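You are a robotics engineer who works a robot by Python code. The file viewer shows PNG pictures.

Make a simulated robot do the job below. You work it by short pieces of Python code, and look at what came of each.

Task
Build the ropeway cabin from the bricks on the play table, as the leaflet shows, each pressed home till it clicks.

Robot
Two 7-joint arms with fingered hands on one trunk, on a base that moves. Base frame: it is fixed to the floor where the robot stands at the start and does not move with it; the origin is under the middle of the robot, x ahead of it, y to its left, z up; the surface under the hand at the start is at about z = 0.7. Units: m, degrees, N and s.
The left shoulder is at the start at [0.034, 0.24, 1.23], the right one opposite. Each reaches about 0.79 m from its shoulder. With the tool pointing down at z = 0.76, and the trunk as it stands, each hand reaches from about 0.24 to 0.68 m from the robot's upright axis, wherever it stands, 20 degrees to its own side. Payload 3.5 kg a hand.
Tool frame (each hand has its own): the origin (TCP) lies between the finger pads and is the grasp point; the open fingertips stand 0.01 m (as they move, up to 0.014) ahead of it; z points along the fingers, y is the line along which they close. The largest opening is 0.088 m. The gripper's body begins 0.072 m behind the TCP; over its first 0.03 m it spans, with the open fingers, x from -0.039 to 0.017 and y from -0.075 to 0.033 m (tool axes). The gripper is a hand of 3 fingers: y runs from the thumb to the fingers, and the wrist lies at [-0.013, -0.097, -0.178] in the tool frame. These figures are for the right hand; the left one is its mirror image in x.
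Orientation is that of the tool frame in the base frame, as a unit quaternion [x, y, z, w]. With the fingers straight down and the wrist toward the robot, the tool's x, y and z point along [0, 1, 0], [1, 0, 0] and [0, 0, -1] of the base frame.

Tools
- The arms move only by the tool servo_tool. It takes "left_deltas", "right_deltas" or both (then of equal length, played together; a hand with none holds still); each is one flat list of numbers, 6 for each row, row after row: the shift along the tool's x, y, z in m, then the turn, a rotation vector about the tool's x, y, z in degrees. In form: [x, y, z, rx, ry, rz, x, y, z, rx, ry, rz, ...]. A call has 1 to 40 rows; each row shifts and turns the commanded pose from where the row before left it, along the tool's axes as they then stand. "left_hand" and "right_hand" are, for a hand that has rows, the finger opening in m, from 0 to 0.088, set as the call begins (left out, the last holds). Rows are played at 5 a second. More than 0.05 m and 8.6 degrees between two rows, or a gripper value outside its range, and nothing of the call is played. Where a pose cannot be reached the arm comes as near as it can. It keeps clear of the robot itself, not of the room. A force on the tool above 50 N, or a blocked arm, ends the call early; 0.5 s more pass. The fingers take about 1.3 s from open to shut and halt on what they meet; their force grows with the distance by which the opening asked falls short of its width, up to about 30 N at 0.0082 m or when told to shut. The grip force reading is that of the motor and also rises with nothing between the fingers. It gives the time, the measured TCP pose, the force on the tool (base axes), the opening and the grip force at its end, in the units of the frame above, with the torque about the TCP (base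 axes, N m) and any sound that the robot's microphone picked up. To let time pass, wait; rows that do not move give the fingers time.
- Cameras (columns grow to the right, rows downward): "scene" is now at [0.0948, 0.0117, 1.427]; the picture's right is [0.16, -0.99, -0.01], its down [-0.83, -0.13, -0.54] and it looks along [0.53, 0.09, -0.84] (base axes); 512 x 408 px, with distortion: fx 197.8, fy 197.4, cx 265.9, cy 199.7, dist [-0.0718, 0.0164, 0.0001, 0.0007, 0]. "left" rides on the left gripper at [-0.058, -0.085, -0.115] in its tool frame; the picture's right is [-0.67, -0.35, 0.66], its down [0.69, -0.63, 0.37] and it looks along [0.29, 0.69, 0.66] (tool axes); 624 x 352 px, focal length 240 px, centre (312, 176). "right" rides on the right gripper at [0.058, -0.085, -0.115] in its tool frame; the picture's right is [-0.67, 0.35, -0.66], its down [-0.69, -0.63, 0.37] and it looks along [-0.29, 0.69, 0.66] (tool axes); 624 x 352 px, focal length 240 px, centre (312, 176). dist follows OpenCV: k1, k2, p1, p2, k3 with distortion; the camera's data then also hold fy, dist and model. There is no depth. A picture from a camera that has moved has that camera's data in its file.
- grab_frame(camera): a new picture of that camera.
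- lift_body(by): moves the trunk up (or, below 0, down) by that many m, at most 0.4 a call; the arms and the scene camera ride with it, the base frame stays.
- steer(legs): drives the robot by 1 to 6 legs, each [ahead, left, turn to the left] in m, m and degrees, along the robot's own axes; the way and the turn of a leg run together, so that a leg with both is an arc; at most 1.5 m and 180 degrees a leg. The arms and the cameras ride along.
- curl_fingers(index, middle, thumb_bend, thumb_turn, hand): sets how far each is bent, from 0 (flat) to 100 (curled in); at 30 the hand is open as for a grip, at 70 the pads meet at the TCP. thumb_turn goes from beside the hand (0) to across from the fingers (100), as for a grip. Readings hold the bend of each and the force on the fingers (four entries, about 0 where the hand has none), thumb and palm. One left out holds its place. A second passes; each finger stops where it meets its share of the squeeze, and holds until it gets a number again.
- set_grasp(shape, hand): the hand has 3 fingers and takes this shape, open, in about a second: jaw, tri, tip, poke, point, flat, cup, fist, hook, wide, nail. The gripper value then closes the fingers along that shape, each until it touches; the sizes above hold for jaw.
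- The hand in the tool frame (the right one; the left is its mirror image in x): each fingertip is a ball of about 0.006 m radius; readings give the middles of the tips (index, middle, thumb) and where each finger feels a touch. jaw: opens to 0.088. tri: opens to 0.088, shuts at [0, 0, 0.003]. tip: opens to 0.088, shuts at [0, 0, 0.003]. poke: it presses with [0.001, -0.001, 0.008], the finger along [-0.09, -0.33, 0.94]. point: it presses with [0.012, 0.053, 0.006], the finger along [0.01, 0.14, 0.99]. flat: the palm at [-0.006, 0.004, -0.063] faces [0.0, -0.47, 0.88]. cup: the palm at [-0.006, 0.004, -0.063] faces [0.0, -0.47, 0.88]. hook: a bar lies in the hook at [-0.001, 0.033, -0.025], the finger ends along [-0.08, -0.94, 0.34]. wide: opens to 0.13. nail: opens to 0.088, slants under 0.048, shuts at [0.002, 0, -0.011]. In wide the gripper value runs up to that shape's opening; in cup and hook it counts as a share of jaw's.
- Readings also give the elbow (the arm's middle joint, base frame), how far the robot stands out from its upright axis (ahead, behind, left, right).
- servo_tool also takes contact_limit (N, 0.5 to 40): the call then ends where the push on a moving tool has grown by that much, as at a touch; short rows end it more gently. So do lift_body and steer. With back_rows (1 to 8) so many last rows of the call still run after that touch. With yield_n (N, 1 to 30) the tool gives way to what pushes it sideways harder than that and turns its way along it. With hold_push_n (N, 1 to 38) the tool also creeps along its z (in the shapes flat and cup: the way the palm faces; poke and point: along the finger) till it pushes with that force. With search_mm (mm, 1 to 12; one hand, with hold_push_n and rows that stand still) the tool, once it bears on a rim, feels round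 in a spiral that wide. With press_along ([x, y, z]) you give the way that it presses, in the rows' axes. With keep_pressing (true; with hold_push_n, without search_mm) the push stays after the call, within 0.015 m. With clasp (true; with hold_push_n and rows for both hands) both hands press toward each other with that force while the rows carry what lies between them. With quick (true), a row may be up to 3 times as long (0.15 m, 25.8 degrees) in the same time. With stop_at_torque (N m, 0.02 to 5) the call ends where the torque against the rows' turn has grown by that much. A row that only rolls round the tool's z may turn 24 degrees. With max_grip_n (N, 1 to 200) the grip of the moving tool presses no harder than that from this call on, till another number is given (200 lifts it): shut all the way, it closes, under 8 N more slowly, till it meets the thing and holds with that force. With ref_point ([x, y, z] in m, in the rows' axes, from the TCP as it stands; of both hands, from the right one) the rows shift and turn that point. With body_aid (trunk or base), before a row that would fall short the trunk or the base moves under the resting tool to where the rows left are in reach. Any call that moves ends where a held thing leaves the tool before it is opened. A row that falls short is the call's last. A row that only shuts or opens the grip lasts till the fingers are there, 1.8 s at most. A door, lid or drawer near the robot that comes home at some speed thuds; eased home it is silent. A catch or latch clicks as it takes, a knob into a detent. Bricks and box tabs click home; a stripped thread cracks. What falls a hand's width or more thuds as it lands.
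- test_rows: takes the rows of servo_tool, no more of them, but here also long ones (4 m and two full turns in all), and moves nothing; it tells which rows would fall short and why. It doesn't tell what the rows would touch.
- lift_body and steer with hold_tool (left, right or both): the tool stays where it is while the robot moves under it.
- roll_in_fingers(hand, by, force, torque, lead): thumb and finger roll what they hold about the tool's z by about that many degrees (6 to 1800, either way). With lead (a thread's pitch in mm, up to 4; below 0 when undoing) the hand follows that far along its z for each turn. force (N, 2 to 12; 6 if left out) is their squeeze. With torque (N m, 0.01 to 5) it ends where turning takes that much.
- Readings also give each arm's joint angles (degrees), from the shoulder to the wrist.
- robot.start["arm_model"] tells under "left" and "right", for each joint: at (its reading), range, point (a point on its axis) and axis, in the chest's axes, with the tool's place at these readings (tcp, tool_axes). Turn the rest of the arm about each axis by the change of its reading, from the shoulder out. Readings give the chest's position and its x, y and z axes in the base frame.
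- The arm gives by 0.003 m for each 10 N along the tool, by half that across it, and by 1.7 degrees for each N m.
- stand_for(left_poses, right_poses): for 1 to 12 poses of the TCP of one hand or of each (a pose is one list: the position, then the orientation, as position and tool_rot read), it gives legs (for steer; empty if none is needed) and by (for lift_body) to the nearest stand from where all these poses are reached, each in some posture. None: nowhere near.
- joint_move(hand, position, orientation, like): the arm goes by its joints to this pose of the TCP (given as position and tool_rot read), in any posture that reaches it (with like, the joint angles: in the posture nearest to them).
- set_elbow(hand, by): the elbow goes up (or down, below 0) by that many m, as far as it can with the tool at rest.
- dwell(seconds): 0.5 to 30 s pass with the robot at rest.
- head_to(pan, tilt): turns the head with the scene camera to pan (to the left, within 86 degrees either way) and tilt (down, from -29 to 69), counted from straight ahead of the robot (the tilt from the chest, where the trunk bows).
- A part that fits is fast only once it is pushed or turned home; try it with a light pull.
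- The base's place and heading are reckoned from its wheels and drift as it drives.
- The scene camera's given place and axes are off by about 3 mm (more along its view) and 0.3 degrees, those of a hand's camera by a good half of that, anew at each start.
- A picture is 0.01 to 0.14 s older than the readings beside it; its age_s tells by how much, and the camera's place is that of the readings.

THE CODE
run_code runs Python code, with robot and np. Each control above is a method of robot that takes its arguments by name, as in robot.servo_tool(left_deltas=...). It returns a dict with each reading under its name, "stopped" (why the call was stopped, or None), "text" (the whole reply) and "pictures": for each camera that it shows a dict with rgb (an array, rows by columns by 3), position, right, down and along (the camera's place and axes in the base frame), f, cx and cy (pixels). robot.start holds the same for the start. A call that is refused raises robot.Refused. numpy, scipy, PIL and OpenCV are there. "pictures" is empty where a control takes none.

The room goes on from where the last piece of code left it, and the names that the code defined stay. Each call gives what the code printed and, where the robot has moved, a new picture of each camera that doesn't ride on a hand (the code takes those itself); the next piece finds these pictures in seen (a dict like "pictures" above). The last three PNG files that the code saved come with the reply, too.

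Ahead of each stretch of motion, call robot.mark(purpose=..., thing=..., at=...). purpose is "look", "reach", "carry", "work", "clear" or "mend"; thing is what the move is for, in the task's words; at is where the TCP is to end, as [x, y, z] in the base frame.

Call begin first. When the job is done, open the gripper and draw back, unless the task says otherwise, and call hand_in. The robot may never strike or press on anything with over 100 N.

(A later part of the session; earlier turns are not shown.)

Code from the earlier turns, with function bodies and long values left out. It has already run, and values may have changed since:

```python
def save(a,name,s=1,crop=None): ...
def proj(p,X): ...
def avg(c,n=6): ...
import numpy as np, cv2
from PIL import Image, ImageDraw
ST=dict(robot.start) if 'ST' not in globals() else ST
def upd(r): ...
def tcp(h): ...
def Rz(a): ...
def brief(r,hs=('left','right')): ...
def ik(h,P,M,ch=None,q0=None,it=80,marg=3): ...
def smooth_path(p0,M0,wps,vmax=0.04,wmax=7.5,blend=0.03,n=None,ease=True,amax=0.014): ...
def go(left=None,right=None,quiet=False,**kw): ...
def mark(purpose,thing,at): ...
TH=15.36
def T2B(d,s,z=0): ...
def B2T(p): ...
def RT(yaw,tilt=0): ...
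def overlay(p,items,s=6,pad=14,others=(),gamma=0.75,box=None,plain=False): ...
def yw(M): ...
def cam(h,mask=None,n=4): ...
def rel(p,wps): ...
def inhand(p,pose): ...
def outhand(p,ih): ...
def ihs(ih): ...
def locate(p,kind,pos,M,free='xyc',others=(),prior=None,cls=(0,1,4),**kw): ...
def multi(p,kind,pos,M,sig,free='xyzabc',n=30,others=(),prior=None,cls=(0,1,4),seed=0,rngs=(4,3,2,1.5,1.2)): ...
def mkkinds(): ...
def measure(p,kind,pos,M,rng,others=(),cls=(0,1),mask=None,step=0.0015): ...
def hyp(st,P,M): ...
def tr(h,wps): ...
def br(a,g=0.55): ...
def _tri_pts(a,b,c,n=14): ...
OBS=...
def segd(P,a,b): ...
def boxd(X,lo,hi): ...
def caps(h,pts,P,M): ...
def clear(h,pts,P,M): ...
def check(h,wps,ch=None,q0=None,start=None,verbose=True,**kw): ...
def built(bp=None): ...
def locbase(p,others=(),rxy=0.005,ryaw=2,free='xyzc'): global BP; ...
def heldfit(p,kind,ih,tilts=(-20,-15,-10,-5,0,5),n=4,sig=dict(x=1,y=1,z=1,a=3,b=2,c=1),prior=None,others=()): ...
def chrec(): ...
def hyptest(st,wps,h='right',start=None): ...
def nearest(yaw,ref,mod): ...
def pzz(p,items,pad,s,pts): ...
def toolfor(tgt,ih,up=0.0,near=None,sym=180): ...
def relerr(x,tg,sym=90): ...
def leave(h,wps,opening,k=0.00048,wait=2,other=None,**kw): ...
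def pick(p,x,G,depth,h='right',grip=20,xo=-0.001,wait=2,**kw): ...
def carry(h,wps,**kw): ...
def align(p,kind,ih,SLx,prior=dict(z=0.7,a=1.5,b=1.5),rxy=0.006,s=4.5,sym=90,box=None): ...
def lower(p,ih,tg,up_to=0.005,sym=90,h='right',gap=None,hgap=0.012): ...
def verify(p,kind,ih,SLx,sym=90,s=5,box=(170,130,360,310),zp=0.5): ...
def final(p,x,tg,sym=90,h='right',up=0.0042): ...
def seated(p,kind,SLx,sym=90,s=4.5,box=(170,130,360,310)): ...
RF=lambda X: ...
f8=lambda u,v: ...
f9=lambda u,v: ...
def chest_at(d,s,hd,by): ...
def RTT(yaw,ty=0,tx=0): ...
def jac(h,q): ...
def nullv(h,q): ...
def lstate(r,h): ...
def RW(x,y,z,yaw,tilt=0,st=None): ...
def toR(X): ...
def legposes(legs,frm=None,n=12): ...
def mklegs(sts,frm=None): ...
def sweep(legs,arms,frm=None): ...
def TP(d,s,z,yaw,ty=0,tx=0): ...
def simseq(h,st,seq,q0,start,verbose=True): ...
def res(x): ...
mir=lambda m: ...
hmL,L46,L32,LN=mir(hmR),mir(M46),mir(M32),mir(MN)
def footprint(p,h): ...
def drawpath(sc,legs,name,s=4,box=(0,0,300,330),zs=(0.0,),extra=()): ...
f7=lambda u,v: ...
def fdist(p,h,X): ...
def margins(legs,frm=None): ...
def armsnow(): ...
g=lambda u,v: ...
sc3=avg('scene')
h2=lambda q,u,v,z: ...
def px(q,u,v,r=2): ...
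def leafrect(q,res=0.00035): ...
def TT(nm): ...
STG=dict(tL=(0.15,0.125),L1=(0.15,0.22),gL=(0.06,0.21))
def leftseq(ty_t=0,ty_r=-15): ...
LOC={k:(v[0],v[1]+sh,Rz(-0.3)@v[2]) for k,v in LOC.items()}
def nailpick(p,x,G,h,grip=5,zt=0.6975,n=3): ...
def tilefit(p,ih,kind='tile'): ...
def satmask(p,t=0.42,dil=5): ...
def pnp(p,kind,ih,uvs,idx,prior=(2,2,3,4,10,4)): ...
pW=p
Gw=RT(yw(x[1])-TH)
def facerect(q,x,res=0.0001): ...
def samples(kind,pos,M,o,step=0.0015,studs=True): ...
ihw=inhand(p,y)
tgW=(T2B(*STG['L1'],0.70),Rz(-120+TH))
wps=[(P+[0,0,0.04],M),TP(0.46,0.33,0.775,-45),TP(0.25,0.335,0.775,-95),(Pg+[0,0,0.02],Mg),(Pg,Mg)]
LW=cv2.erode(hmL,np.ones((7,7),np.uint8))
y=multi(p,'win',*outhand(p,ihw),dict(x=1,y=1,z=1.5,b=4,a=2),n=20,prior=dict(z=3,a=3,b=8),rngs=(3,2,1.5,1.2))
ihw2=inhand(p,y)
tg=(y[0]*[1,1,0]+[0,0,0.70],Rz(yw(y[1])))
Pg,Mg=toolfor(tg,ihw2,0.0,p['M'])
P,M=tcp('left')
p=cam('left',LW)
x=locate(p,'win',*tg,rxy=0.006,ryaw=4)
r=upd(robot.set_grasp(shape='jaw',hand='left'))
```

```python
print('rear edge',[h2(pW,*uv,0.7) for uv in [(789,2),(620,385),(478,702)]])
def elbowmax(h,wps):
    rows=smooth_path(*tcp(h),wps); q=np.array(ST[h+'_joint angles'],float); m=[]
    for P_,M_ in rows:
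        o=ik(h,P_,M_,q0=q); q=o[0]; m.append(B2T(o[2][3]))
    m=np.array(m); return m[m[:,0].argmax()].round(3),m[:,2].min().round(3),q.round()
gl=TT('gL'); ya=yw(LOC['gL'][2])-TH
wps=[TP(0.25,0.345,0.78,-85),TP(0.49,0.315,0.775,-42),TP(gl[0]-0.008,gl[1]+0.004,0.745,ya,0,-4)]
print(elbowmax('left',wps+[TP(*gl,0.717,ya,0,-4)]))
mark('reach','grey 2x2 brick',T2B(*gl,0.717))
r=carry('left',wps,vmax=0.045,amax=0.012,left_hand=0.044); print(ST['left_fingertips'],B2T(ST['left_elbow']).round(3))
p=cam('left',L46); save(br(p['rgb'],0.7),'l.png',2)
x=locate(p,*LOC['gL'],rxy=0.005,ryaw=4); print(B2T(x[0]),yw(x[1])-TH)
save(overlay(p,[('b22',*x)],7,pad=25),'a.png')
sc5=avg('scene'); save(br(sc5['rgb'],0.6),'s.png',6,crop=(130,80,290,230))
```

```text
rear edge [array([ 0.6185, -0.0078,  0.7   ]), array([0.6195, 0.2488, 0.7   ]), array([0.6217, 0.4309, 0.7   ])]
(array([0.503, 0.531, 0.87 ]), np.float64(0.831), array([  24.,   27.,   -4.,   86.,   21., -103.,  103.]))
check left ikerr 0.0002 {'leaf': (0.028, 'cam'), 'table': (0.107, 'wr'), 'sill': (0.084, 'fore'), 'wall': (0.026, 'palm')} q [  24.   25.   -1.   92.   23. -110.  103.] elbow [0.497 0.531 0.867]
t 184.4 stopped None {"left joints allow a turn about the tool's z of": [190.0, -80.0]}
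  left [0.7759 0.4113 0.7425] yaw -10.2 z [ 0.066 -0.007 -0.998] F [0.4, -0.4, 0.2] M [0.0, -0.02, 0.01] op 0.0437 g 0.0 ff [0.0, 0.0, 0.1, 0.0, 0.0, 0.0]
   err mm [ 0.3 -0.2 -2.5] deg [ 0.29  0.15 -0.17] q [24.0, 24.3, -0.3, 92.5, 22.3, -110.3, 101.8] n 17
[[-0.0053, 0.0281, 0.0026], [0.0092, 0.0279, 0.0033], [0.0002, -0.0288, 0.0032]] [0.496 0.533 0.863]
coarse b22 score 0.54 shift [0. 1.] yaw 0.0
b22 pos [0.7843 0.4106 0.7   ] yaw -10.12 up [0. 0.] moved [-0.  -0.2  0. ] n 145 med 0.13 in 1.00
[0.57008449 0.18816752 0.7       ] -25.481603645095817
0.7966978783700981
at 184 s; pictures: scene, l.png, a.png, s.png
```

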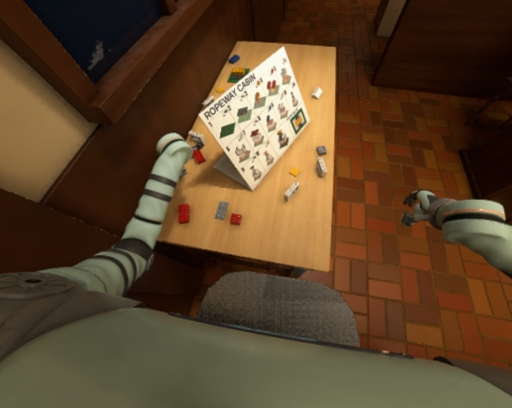

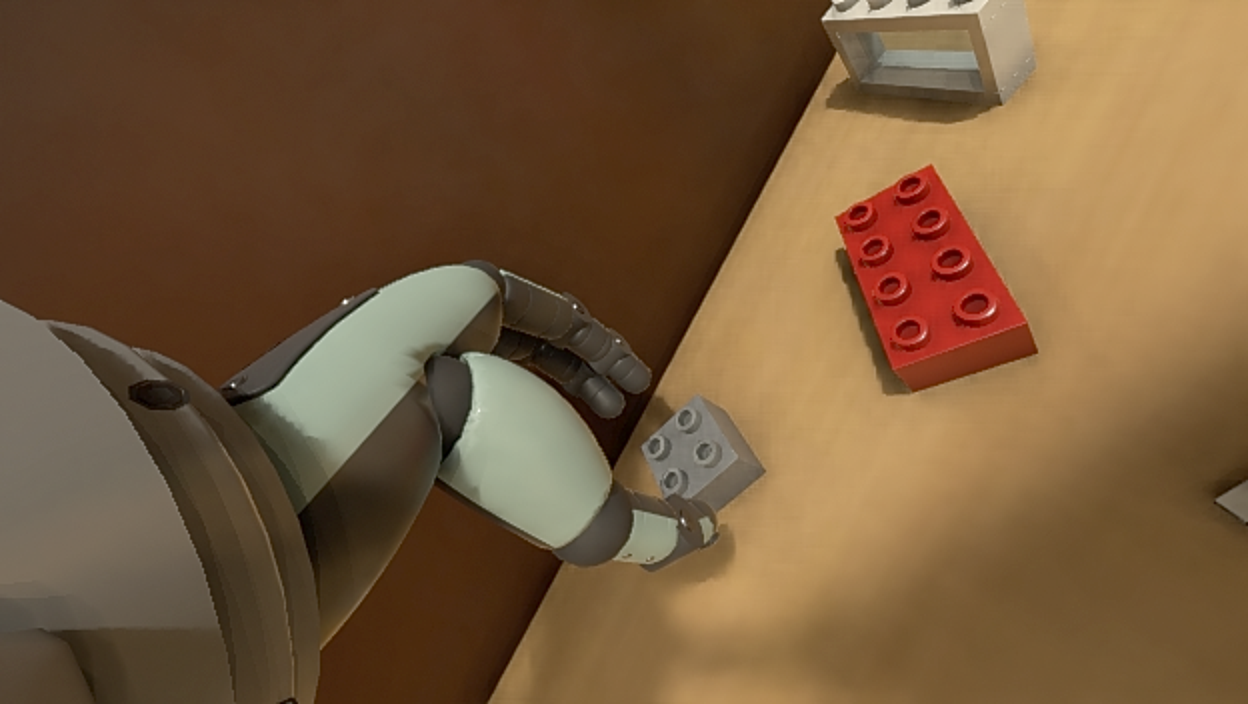

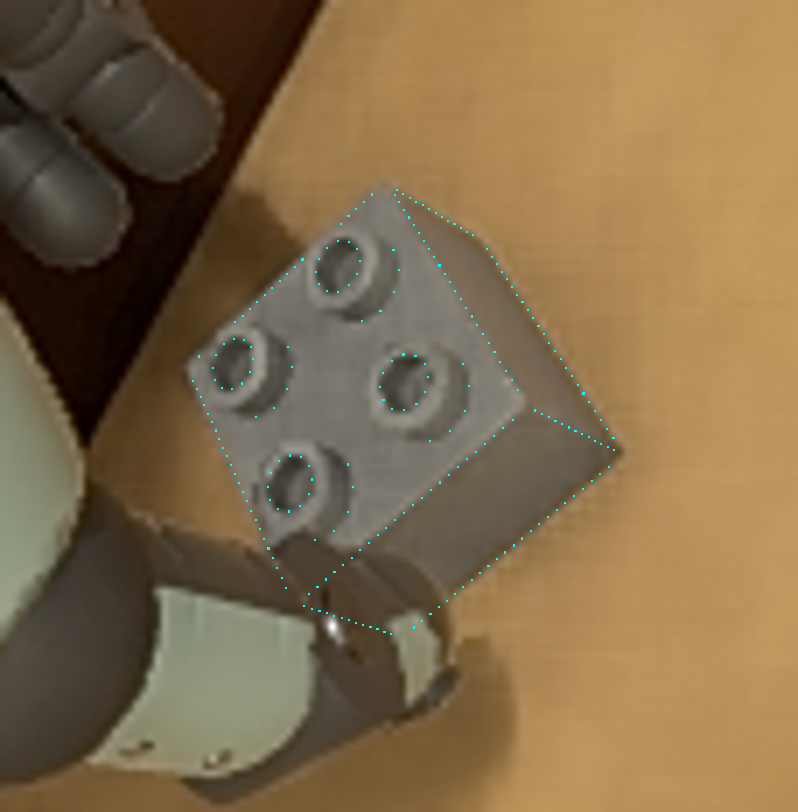

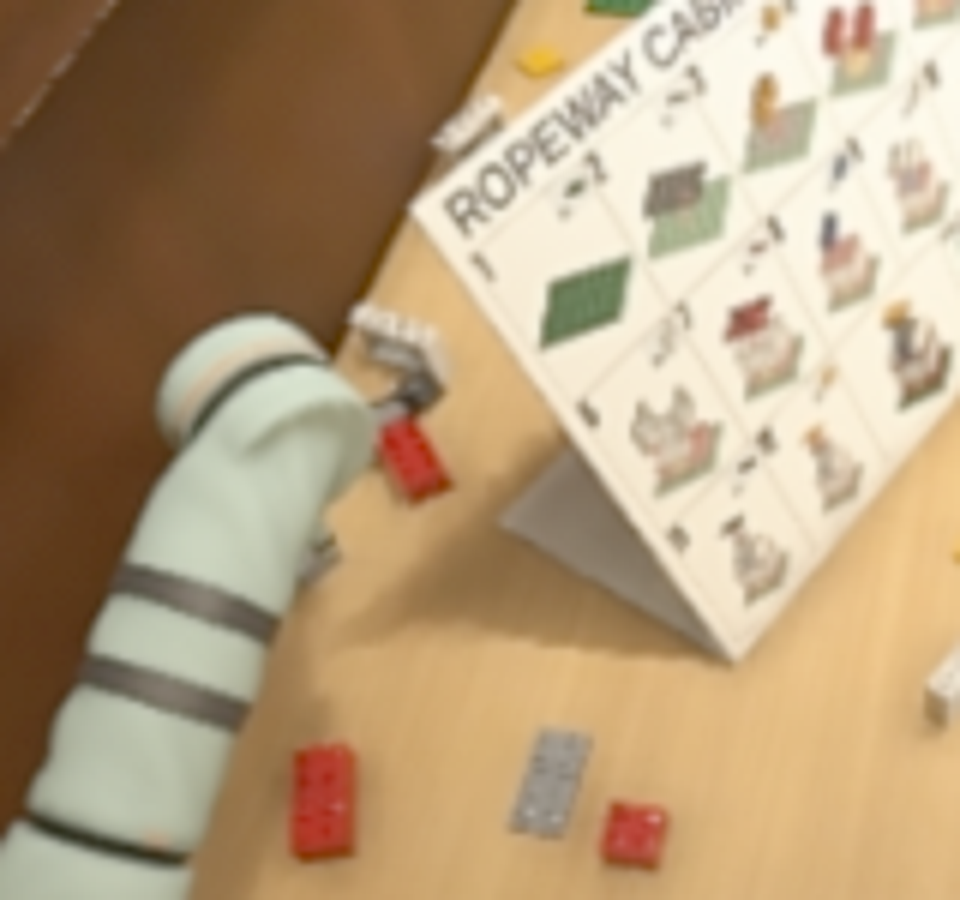

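```python
pG=p
for nm in('rB','L2'):
    y=locate(p,*LOC[nm],rxy=0.007,ryaw=4); LOC[nm]=(LOC[nm][0],*y); print(nm,B2T(y[0]).round(4),round(yw(y[1])-TH,1))
Gg=RTT(yw(x[1])-TH,0,-2.5)
mark('reach','grey 2x2 brick',x[0]+[0,0,0.017])
r=pick(p,x,Gg,0.0168,h='left',grip=15); print(ST['left_fingertips'])
p=cam('left',L32); y=multi(p,'b22',*x,dict(x=1,y=1.5,z=1,a=1.5),n=8,prior=dict(z=2,a=3,b=3),rngs=(3,2,1.5,1.2)); ihg=inhand(p,y); print(ihs(ihg))
save(overlay(p,[('b22',*y)],7,pad=25),'a.png')
```

```text
coarse b24 score 0.65 shift [0. 1.] yaw 0.0
b24 pos [0.764  0.3172 0.7   ] yaw -33.95 up [0. 0.] moved [-0.1  0.3  0. ] n 245 med 0.13 in 0.99
rB [0.5257 0.1035 0.7   ] -49.3
coarse win score 0.49 shift [-2.  1.] yaw 0.0
win pos [0.8203 0.2412 0.7   ] yaw -1.13 up [0. 0.] moved [-0.2 -0.1  0. ] n 251 med 0.19 in 0.98
L2 [0.5599 0.0153 0.7   ] -16.5
t 185.7 stopped None {"left joints allow a turn about the tool's z of": [160.0, -80.0]}
  left [0.782  0.411  0.7158] yaw -9.9 z [ 0.043 -0.014 -0.999] F [0.1, 0.7, 0.3] M [-0.03, 0.02, 0.0] op 0.0437 g 0.0 ff [0.0, 0.0, 0.0, 0.0, 0.1, 0.0]
   err mm [ 0.5  1.1 -0.1] deg [-0.37  0.12  0.15] q [23.8, 25.0, -1.6, 87.3, 20.8, -103.7, 101.7] n 4
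t 187.1 stopped None {'left_mean force': [0.03, 0.12, 0.02], 'left_touch': [[-0.0045, 0.016, 0.003], [0.0098, 0.015, 0.0034], [0.0002, -0.0158, 0.0027]], 'right_mean force': [-0.01, 0.0, -0.04], "left joints allow a turn about the tool's z of": [160.0, -80.0]}
  left [0.7819 0.4109 0.7158] yaw -9.9 z [ 0.043 -0.014 -0.999] F [-0.8, 0.6, 0.1] M [-0.03, -0.02, 0.01] op 0.0269 g 14.9 ff [8.5, 4.6, 0.1, 0.0, 13.0, 0.0]
[[-0.0055, 0.0189, 0.0035], [0.0094, 0.0187, 0.0033], [-0.0008, -0.0202, 0.0021]]
b22 scores [0.65, 0.65, 0.649, 0.646, 0.646, 0.646]
b22 pos [0.7838 0.4106 0.7001] yaw -9.59 up [0.016 0.006] moved [-0. -0. -0.] n 130 med 0.03 in 1.00
inhand [ 0.9 -1.  15.3] rot [ 3.4 -0.1 -0.3]
at 187 s; pictures: scene, a.png
```

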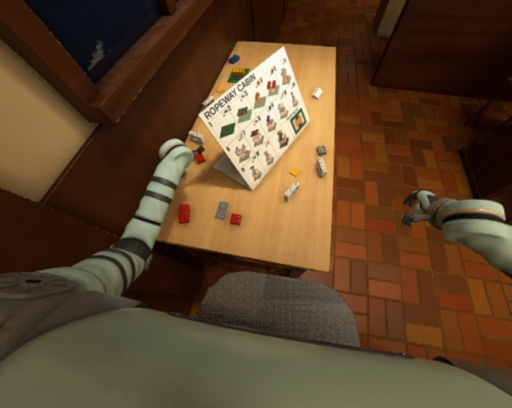

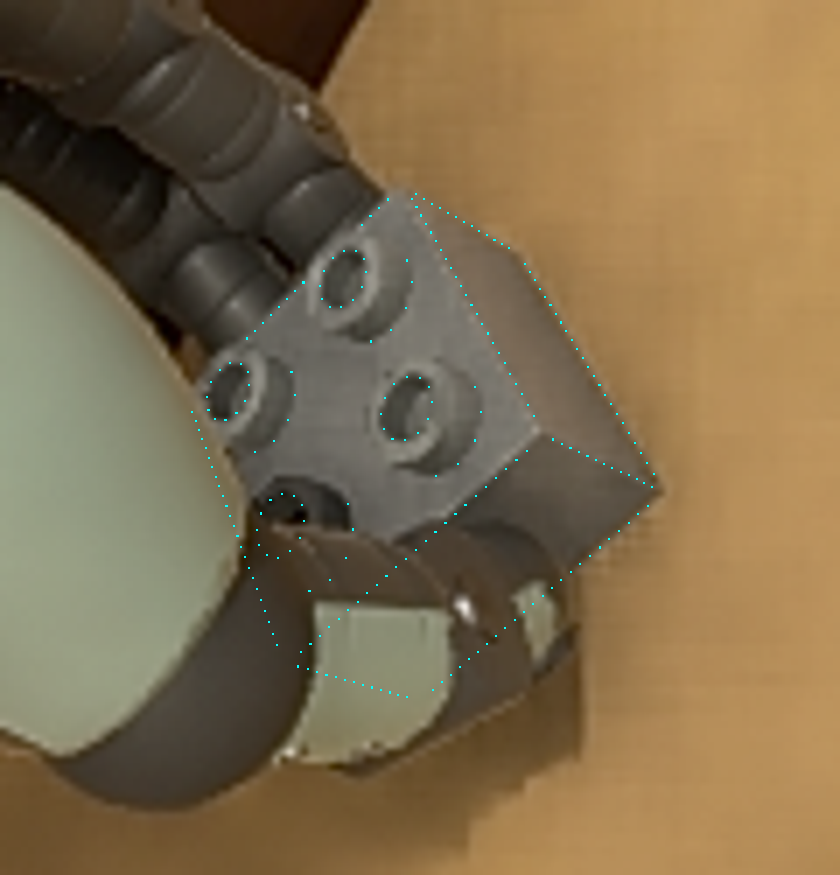

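```python
P,M=tcp('left')
tg=(T2B(*STG['gL'],0.70),Rz(-115+TH))
Pg,Mg=toolfor(tg,ihg,0.0005,RT(-115),90)
wps=[(P+[0,0,0.03]+T2B(-0.004,0.004)-T2B(0,0),M),TP(0.49,0.315,0.775,-42),TP(0.25,0.345,0.775,-92),TP(0.09,0.29,0.765,-110),(Pg+[0,0,0.022],Mg),(Pg,Mg)]
print(elbowmax('left',wps))
mark('carry','grey 2x2 brick',Pg)
r=carry('left',wps,vmax=0.045,amax=0.010,blend=0.025); print(B2T(ST['left_elbow']).round(3))
p=cam('left',L32); y=multi(p,'b22',*outhand(p,ihg),dict(x=1,y=1.5,z=1,a=1.5),n=6,prior=dict(z=2,a=3,b=3),rngs=(3,2,1.5,1.2)); print(ihs(inhand(p,y)))
save(overlay(p,[('b22',*y)],7,pad=25),'a.png')
```

```text
(array([0.497, 0.532, 0.865]), np.float64(0.832), array([ 44.,   6., -52.,  81.,  26., -75.,  62.]))
check left ikerr 0.0003 {'leaf': (0.034, 'cam'), 'table': (0.078, 'wr'), 'sill': (0.081, 'fore'), 'wall': (0.019, 'palm')} q [ 44.   6. -52.  81.  26. -75.  62.] elbow [0.362 0.451 0.884]
t 191.8 stopped None {'left_touch': [[-0.0042, 0.0155, 0.0027], [0.0105, 0.0156, 0.0034], [0.0011, -0.0162, 0.0018]], "left joints allow a turn about the tool's z of": [100.0, -40.0]}
  left [0.2868 0.2949 0.7157] yaw -100.1 z [-0.007 -0.052 -0.999] F [0.3, 0.5, 0.5] M [0.03, 0.02, 0.0] op 0.0257 g 14.8 ff [8.9, 6.0, 0.0, 0.0, 14.6, 0.0]
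   err mm [ 1.1 -1.7 -0.1] deg [ 0.41 -0.13 -0.17] q [47.8, 8.2, -56.2, 81.2, 29.3, -75.0, 66.5] n 21
[0.367 0.436 0.894]
b22 scores [0.703, 0.699, 0.696, 0.641, 0.549, 0.331]
b22 pos [0.288  0.2936 0.7003] yaw -101.17 up [-0.018  0.015] moved [-0.  -0.   0.1] n 132 med 0.03 in 0.99
inhand [ 1.9 -0.8 15.8] rot [2.4 0.9 1.1]
at 192 s; pictures: scene, a.png
```

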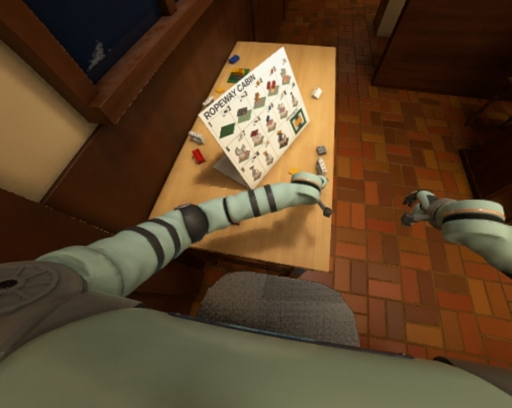

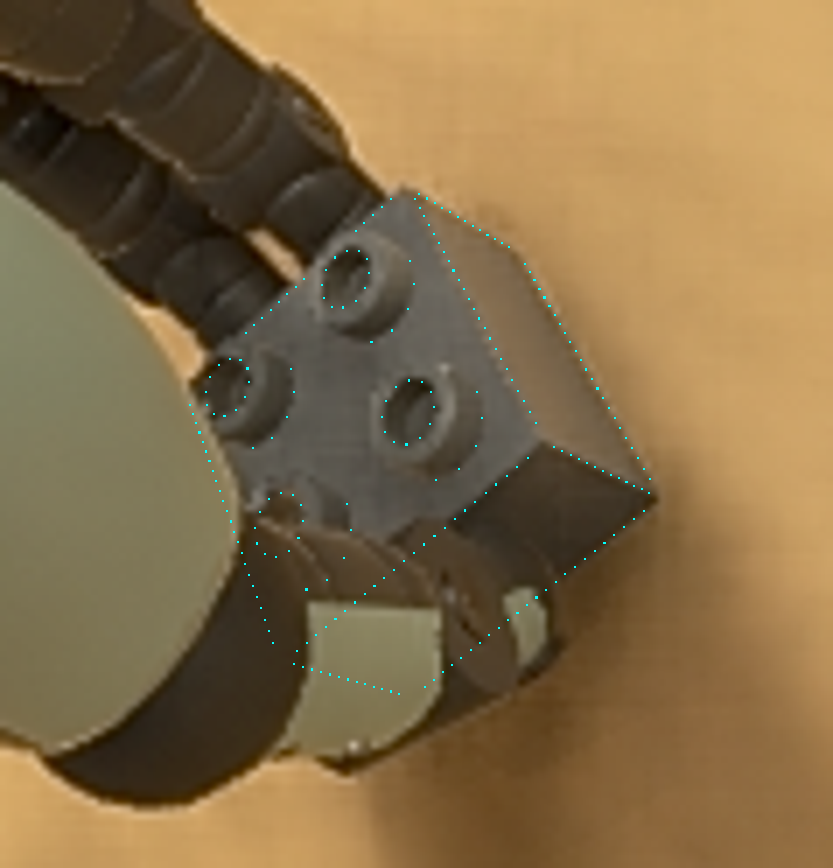

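```python
LOC['gL']=('b22',y[0]*[1,1,0]+[0,0,0.7],Rz(yw(y[1])))
P,M=tcp('left'); rb=TT('rB'); ya=yw(LOC['rB'][2])-TH
for ty in(0,-8,-12,-16):
    wps=[(P+[0,0,0.045],M),TP(0.10,0.30,0.775,-105),TP(0.26,0.35,0.78,-85),TP(0.51,0.30,0.775,-55,ty),TP(rb[0]-0.002,rb[1]+0.006,0.748,ya,ty)]
    print(ty); check('left',wps+[TP(*rb,0.717,ya,ty)]); print(elbowmax('left',wps+[TP(*rb,0.717,ya,ty)]))
O=np.array([B2T(o) for o in OBS]); uv=proj(sc5,OBS)
im=Image.fromarray(br(sc3['rgb'],0.6)).crop((340,100,460,230)).resize((960,1040),Image.BICUBIC); d=ImageDraw.Draw(im)
for u,v in (proj(sc3,OBS)-[340,100]+0.5)*8: d.rectangle([u-1,v-1,u+1,v+1],fill=(0,255,255))
im.save('a.png')
```

```text
0
check left ikerr 0.0001 {'leaf': (0.001, 'cam'), 'table': (0.082, 'wr'), 'sill': (0.066, 'fore'), 'wall': (-0.013, 'up')} q [ 38.  35. -20.  71.  33. -82.  85.] elbow [0.524 0.467 0.918]
(array([0.581, 0.64 , 0.898]), np.float64(0.838), array([ 38.,  35., -20.,  71.,  33., -82.,  85.]))
-8
check left ikerr 0.0001 {'leaf': (0.014, 'cam'), 'table': (0.079, 'wr'), 'sill': (0.058, 'fore'), 'wall': (-0.029, 'up')} q [ 34.  37. -18.  74.  35. -74.  84.] elbow [0.537 0.484 0.915]
(array([0.597, 0.658, 0.915]), np.float64(0.838), array([ 34.,  37., -18.,  74.,  35., -74.,  84.]))
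-12
check left ikerr 0.0001 {'leaf': (0.021, 'cam'), 'table': (0.077, 'wr'), 'sill': (0.056, 'fore'), 'wall': (-0.036, 'up')} q [ 33.  38. -18.  75.  35. -70.  84.] elbow [0.544 0.492 0.914]
(array([0.604, 0.667, 0.923]), np.float64(0.838), array([ 33.,  38., -18.,  75.,  35., -70.,  84.]))
-16
check left ikerr 0.0001 {'leaf': (0.025, 'cam'), 'table': (0.074, 'wr'), 'sill': (0.056, 'fore'), 'wall': (-0.042, 'up')} q [ 31.  39. -18.  76.  36. -65.  84.] elbow [0.55  0.5   0.914]
(array([0.61 , 0.675, 0.931]), np.float64(0.838), array([ 31.,  39., -18.,  76.,  36., -65.,  84.]))
at 192 s; pictures: a.png
```

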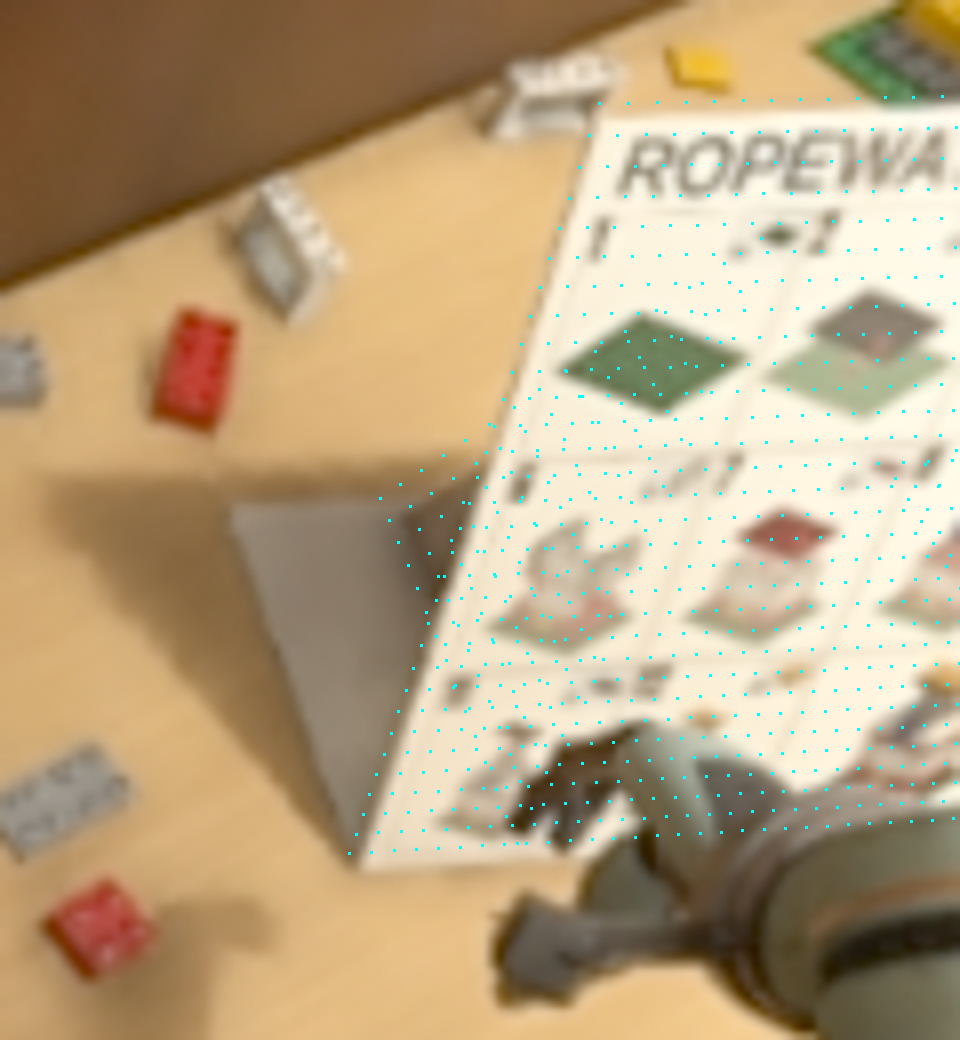

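```python
def swivel(h,P,M,q,dz):
    z0=ik(h,P,M,q0=q)[2][3][2]; q=ik(h,P,M,q0=q)[0]
    for i in range(200):
        n=nullv(h,q); z1=ik(h,P,M,q0=q+n*0.5)[2][3][2]; z=ik(h,P,M,q0=q)[2][3][2]
        if abs(z-z0)>=abs(dz): break
        q=ik(h,P,M,q0=q+n*1.0*np.sign((z1-z)*dz))[0]
    return q
def elbowmax(h,wps,q=None,start=None):
    rows=smooth_path(*(start or tcp(h)),wps); q=np.array(ST[h+'_joint angles'],float) if q is None else q; m=[]
    for P_,M_ in rows:
        o=ik(h,P_,M_,q0=q); q=o[0]; m.append(B2T(o[2][3]))
    m=np.array(m); return m[m[:,0].argmax()].round(3),m[m[:,2].argmin()].round(3),q.round()
s0=(P+[0,0,0.05],M); q1=ik('left',*s0)[0]
for dz in(-0.03,-0.045):
    q2=swivel('left',*s0,q1,dz); print(dz,q2.round())
    for ty in(-12,-16):
        wps=[TP(0.10,0.30,0.778,-105),TP(0.26,0.35,0.78,-85),TP(0.50,0.315,0.765,-62,ty/2),TP(0.532,0.22,0.75,-54,ty),TP(rb[0],rb[1]+0.004,0.744,ya,ty)]
        check('left',wps+[TP(*rb,0.717,ya,ty)],q0=q2,start=s0); print(elbowmax('left',wps+[TP(*rb,0.717,ya,ty)],q2,s0))
```

```text
-0.03 [ 39.  -1. -39.  88.  26. -87.  53.]
check left ikerr 0.0001 {'leaf': (0.025, 'cam'), 'table': (0.077, 'wr'), 'sill': (0.058, 'fore'), 'wall': (0.048, 'wr')} q [ 31.  24.   2.  75.  26. -74.  69.] elbow [0.489 0.496 0.879]
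(array([0.514, 0.652, 0.853]), array([0.39 , 0.638, 0.822]), array([ 31.,  24.,   2.,  75.,  26., -74.,  69.]))
check left ikerr 0.0001 {'leaf': (0.029, 'cam'), 'table': (0.074, 'wr'), 'sill': (0.06, 'fore'), 'wall': (0.042, 'wr')} q [ 29.  24.   3.  76.  28. -70.  67.] elbow [0.492 0.504 0.876]
(array([0.517, 0.659, 0.855]), array([0.39 , 0.638, 0.822]), array([ 29.,  24.,   3.,  76.,  28., -70.,  67.]))
-0.045 [ 32. -13. -27.  87.  16. -86.  37.]
check left ikerr 0.0003 {'leaf': (0.025, 'cam'), 'table': (0.077, 'wr'), 'sill': (0.058, 'fore'), 'wall': (0.048, 'wr')} q [ 33.  13.  18.  75.  17. -74.  55.] elbow [0.438 0.489 0.866]
(array([0.438, 0.489, 0.866]), array([0.415, 0.664, 0.825]), array([ 33.,  13.,  18.,  75.,  17., -74.,  55.]))
check left ikerr 0.0003 {'leaf': (0.029, 'cam'), 'table': (0.074, 'wr'), 'sill': (0.06, 'fore'), 'wall': (0.042, 'wr')} q [ 31.  13.  19.  76.  20. -71.  53.] elbow [0.439 0.495 0.863]
(array([0.439, 0.495, 0.863]), array([0.401, 0.681, 0.825]), array([ 31.,  13.,  19.,  76.,  20., -71.,  53.]))
at 192 s; pictures: none, as the robot has not moved
```

```python
mark('clear','grey 2x2 brick',s0[0])
r=leave('left',[s0],0.052)
p=cam('left',L46); x=locate(p,*LOC['gL'],rxy=0.004,ryaw=4); LOC['gL']=('b22',*x); print(B2T(x[0]),yw(x[1])-TH)
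mark('reach','red 2x4 brick',T2B(*rb,0.717))
r=upd(robot.set_elbow(hand='left',by=-0.037)); brief(r,['left']); print(ST['left_joint angles'],B2T(ST['left_elbow']).round(3))
ty=-14
wps=[TP(0.10,0.30,0.778,-105),TP(0.26,0.35,0.78,-85),TP(0.50,0.315,0.765,-62,ty/2),TP(0.532,0.22,0.75,-54,ty),TP(rb[0],rb[1]+0.004,0.745,ya,ty)]
check('left',wps+[TP(*rb,0.717,ya,ty)]); print(elbowmax('left',wps+[TP(*rb,0.717,ya,ty)]))
```

```text
t 194.3 stopped None {"left joints allow a turn about the tool's z of": [110.0, -40.0]}
  left [0.2878 0.2947 0.7658] yaw -100.1 z [-0.005 -0.054 -0.999] F [0.2, -0.4, 0.2] M [0.04, -0.04, 0.02] op 0.051 g 0.1 ff [0.0, 0.0, 0.0, 0.1, 0.1, 0.1]
   err mm [ 1.  -0.2  0.1] n 6 [49.4, 9.1, -52.5, 89.0, 35.5, -85.5, 67.9]
coarse b22 score 0.52 shift [1. 0.] yaw 0.0
b22 pos [0.289  0.2937 0.7   ] yaw -101.56 up [0. 0.] moved [0.  0.1 0. ] n 154 med 0.15 in 0.98
[0.06146127 0.20669533 0.7       ] -116.91797410396315
t 195.3 stopped None {}
  left [0.2878 0.2948 0.7658] yaw -100.1 z [-0.005 -0.054 -0.999] F [-0.6, -0.5, 0.2] M [-0.03, -0.03, -0.02] op 0.051 g 0.0 ff [0.0, 0.0, 0.0, 0.0, 0.1, 0.0]
[38.5, -2.2, -37.9, 88.4, 25.4, -87.4, 51.2] [0.33  0.481 0.87 ]
check left ikerr 0.0002 {'leaf': (0.027, 'cam'), 'table': (0.076, 'wr'), 'sill': (0.059, 'fore'), 'wall': (0.045, 'wr')} q [ 30.  23.   4.  75.  26. -72.  66.] elbow [0.485 0.5   0.876]
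(array([0.506, 0.654, 0.85 ]), array([0.384, 0.643, 0.822]), array([ 30.,  23.,   4.,  75.,  26., -72.,  66.]))
at 195 s; pictures: scene
```

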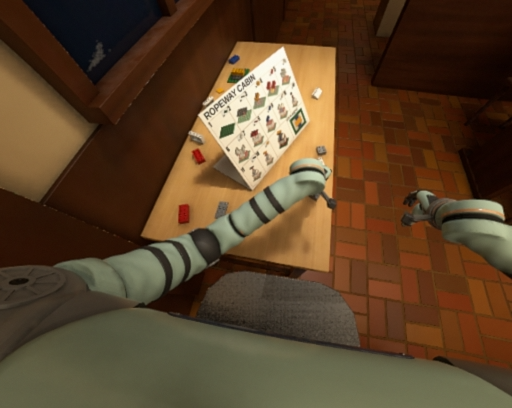

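```python
r=carry('left',wps,vmax=0.04,amax=0.009,left_hand=0.080); print(ST['left_fingertips'],B2T(ST['left_elbow']).round(3))
p=cam('left',hmL); save(br(p['rgb'],0.7),'l.png',2)
x=locate(p,*LOC['rB'],rxy=0.005,ryaw=4); print(B2T(x[0]),yw(x[1])-TH)
save(overlay(p,[('b24',*x)],6,pad=25),'a.png')
sc5=avg('scene'); save(br(sc5['rgb'],0.6),'s.png',6,crop=(130,80,290,230))
```

```text
check left ikerr 0.0002 {'leaf': (0.025, 'cam'), 'table': (0.104, 'wr'), 'sill': (0.058, 'fore'), 'wall': (0.045, 'wr')} q [ 30.  23.   6.  81.  29. -79.  68.] elbow [0.487 0.501 0.876]
t 198.6 stopped stopped in row 15 (left hand): the arm was blocked (forearm on something outside); the commanded pose is now the measured one {"left joints allow a turn about the tool's z of": [300.0, -70.0], 'the left forearm leant on something, up to 27 N': '', 'stops so far': 1, 'stopped in row 15 (left hand)': 'the arm was blocked (forearm on something outside); the commanded pose is now the measured one'}
  left [0.6097 0.5053 0.7682] yaw -53.3 z [-0.072 -0.055 -0.996] F [0.3, 1.4, 0.3] M [0.0, 0.0, 0.05] op 0.0791 g 0.0 ff [0.0, 0.0, 0.0, 0.0, 0.1, 0.0]
   err mm [-153.2  184.2   23.2] deg [  6.33  -6.15 -19.35] q [-1.8, 39.5, -13.2, 133.9, 38.1, -97.4, 85.5] n 22
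[[-0.0044, 0.0464, 0.0031], [0.0103, 0.0463, 0.0031], [0.001, -0.0458, 0.0021]] [0.564 0.668 0.886]
coarse b24 score 0.49 shift [-1. -3.] yaw 0.0
b24 pos [0.765  0.3133 0.7   ] yaw -34.18 up [0. 0.] moved [ 2. -1.  0.] n 291 med 0.10 in 0.96
[0.52561374 0.09944404 0.7       ] -49.53946282557691
0.7966563904207516
at 199 s; pictures: scene, l.png, a.png, s.png
```

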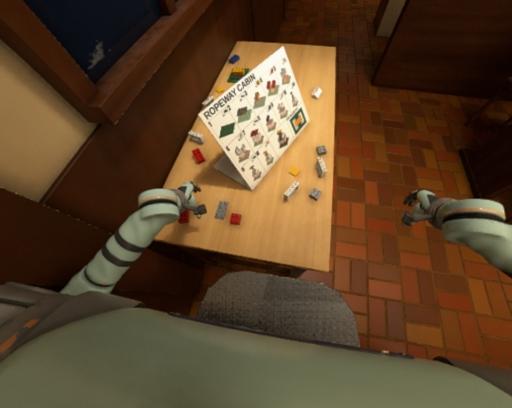

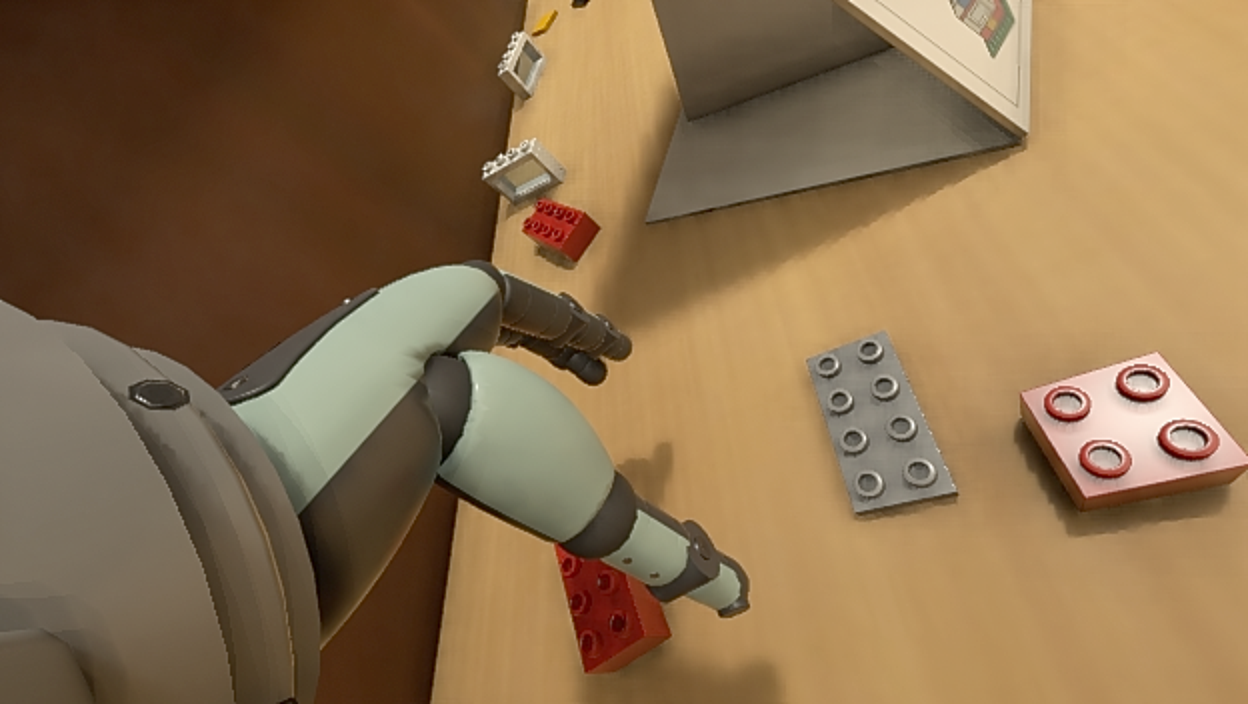

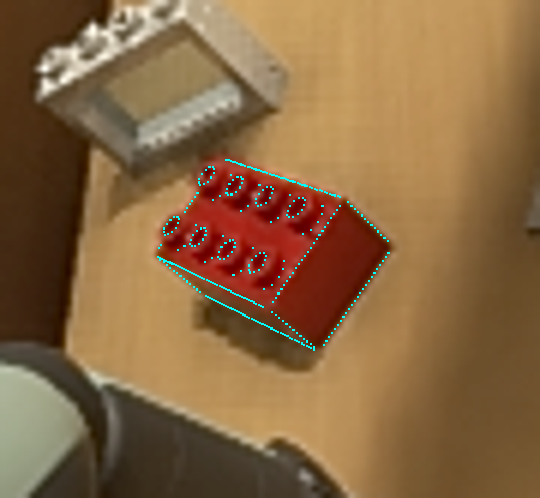

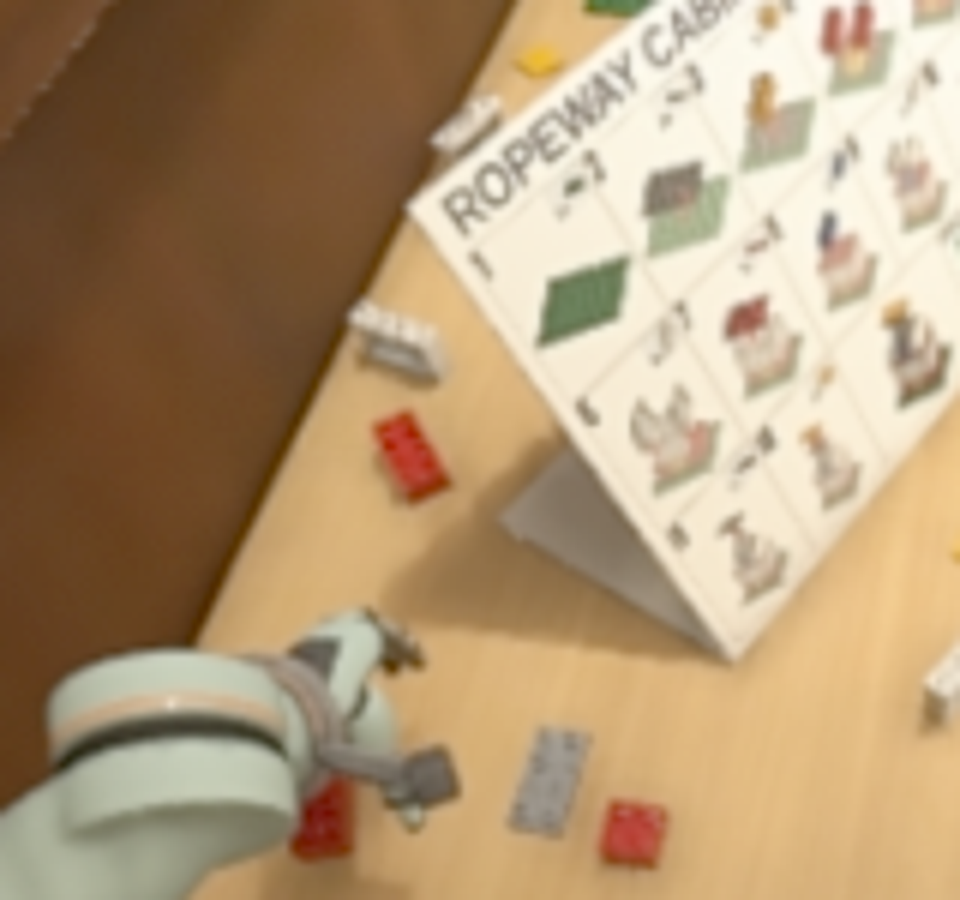

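```python
P,M=tcp('left'); q1=np.array(ST['left_joint angles'],float); print(B2T(P),ST['robot x, y, heading'])
wps=[TP(0.495,0.305,0.765,-62,ty/2),TP(0.530,0.22,0.75,-54,ty),TP(rb[0],rb[1]+0.004,0.745,ya,ty)]
for dz in(-0.03,-0.04,-0.05):
    q2=swivel('left',P,M,q1,dz); print(dz,q2.round(),B2T(ik('left',P,M,q0=q2)[2][3]).round(3))
    check('left',wps+[TP(*rb,0.717,ya,ty)],q0=q2); print(elbowmax('left',wps+[TP(*rb,0.717,ya,ty)],q2))
```

```text
[0.42676723 0.32575181 0.7682    ] [0.2367, 0.7903, -73.5]
-0.03 [ -4.  27.  -7. 133.  35. -99.  73.] [0.512 0.684 0.856]
check left ikerr 0.0003 {'leaf': (0.027, 'cam'), 'table': (0.076, 'wr'), 'sill': (0.059, 'fore'), 'wall': (0.033, 'up')} q [ 30.  27.  -1.  75.  29. -71.  71.] elbow [0.503 0.501 0.885]
(array([0.535, 0.651, 0.865]), array([0.516, 0.683, 0.857]), array([ 30.,  27.,  -1.,  75.,  29., -71.,  71.]))
-0.04 [  -4.   22.   -4.  133.   34. -100.   68.] [0.488 0.687 0.846]
check left ikerr 0.0003 {'leaf': (0.027, 'cam'), 'table': (0.076, 'wr'), 'sill': (0.059, 'fore'), 'wall': (0.047, 'wr')} q [ 30.  24.   3.  75.  27. -71.  68.] elbow [0.49  0.5   0.879]
(array([0.513, 0.65 , 0.853]), array([0.492, 0.687, 0.847]), array([ 30.,  24.,   3.,  75.,  27., -71.,  68.]))
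-0.05 [  -4.   15.   -1.  133.   33. -100.   61.] [0.457 0.69  0.836]
check left ikerr 0.0002 {'leaf': (0.027, 'cam'), 'table': (0.076, 'wr'), 'sill': (0.059, 'fore'), 'wall': (0.047, 'wr')} q [ 31.  21.   8.  75.  24. -72.  64.] elbow [0.474 0.499 0.873]
(array([0.487, 0.617, 0.843]), array([0.461, 0.689, 0.836]), array([ 31.,  21.,   8.,  75.,  24., -72.,  64.]))
at 199 s; pictures: none, as the robot has not moved
```

```python
mark('mend','left elbow off the wall',P)
r=upd(robot.set_elbow(hand='left',by=-0.047)); brief(r,['left']); print(ST['left_joint angles'],B2T(ST['left_elbow']).round(3))
em=elbowmax('left',wps+[TP(*rb,0.717,ya,ty)]); print(em); assert em[0][0]<0.512
mark('reach','red 2x4 brick',T2B(*rb,0.717))
r=carry('left',wps,vmax=0.03,amax=0.009,left_hand=0.080); print(ST['left_fingertips'],B2T(ST['left_elbow']).round(3))
p=cam('left',hmL); save(br(p['rgb'],0.7),'l.png',2)
x=locate(p,*LOC['rB'],rxy=0.005,ryaw=4); print(B2T(x[0]),yw(x[1])-TH)
save(overlay(p,[('b24',*x)],6,pad=25),'a.png')
sc5=avg('scene'); save(br(sc5['rgb'],0.6),'s.png',6,crop=(130,80,290,230))
```

```text
t 199.5 stopped None {'the left forearm leant on something, up to 8 N': '', 'stops so far': 1}
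  left [0.6096 0.5056 0.7679] yaw -53.5 z [-0.075 -0.054 -0.996] F [-0.2, -0.5, -0.4] M [-0.01, 0.03, -0.01] op 0.0791 g 0.0 ff [0.0, 0.0, 0.0, 0.1, 0.1, 0.0]
[-4.5, 19.8, -2.9, 133.7, 34.6, -100.3, 66.0] [0.482 0.691 0.84 ]
(array([0.506, 0.619, 0.849]), array([0.484, 0.687, 0.842]), array([ 30.,  23.,   4.,  76.,  26., -72.,  67.]))
check left ikerr 0.0003 {'leaf': (0.025, 'cam'), 'table': (0.104, 'wr'), 'sill': (0.058, 'fore'), 'wall': (0.047, 'wr')} q [ 30.  23.   6.  81.  29. -79.  68.] elbow [0.488 0.502 0.875]
t 203.0 stopped None {"left joints allow a turn about the tool's z of": [110.0, -90.0], 'stops so far': 1}
  left [0.7633 0.3218 0.7466] yaw -34.0 z [-0.141 -0.203 -0.969] F [0.7, -0.3, -0.4] M [0.03, 0.02, 0.0] op 0.0791 g 0.1 ff [0.1, 0.1, 0.1, 0.0, 0.0, 0.1]
   err mm [0.4 0.7 1.6] deg [-0.16  0.36 -0.06] q [29.4, 22.7, 7.1, 82.4, 29.1, -79.8, 67.3] n 13
[[-0.0044, 0.0464, 0.0031], [0.0103, 0.0463, 0.0031], [0.001, -0.0458, 0.0021]] [0.487 0.506 0.873]
coarse b24 score 0.49 shift [0. 1.] yaw 0.0
b24 pos [0.7635 0.3184 0.7   ] yaw -33.79 up [0. 0.] moved [-0.5  0.1  0. ] n 204 med 0.14 in 0.98
[0.5255509 0.1047439 0.7      ] -49.15300662933482
0.7982488893995098
at 203 s; pictures: scene, l.png, a.png, s.png
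```

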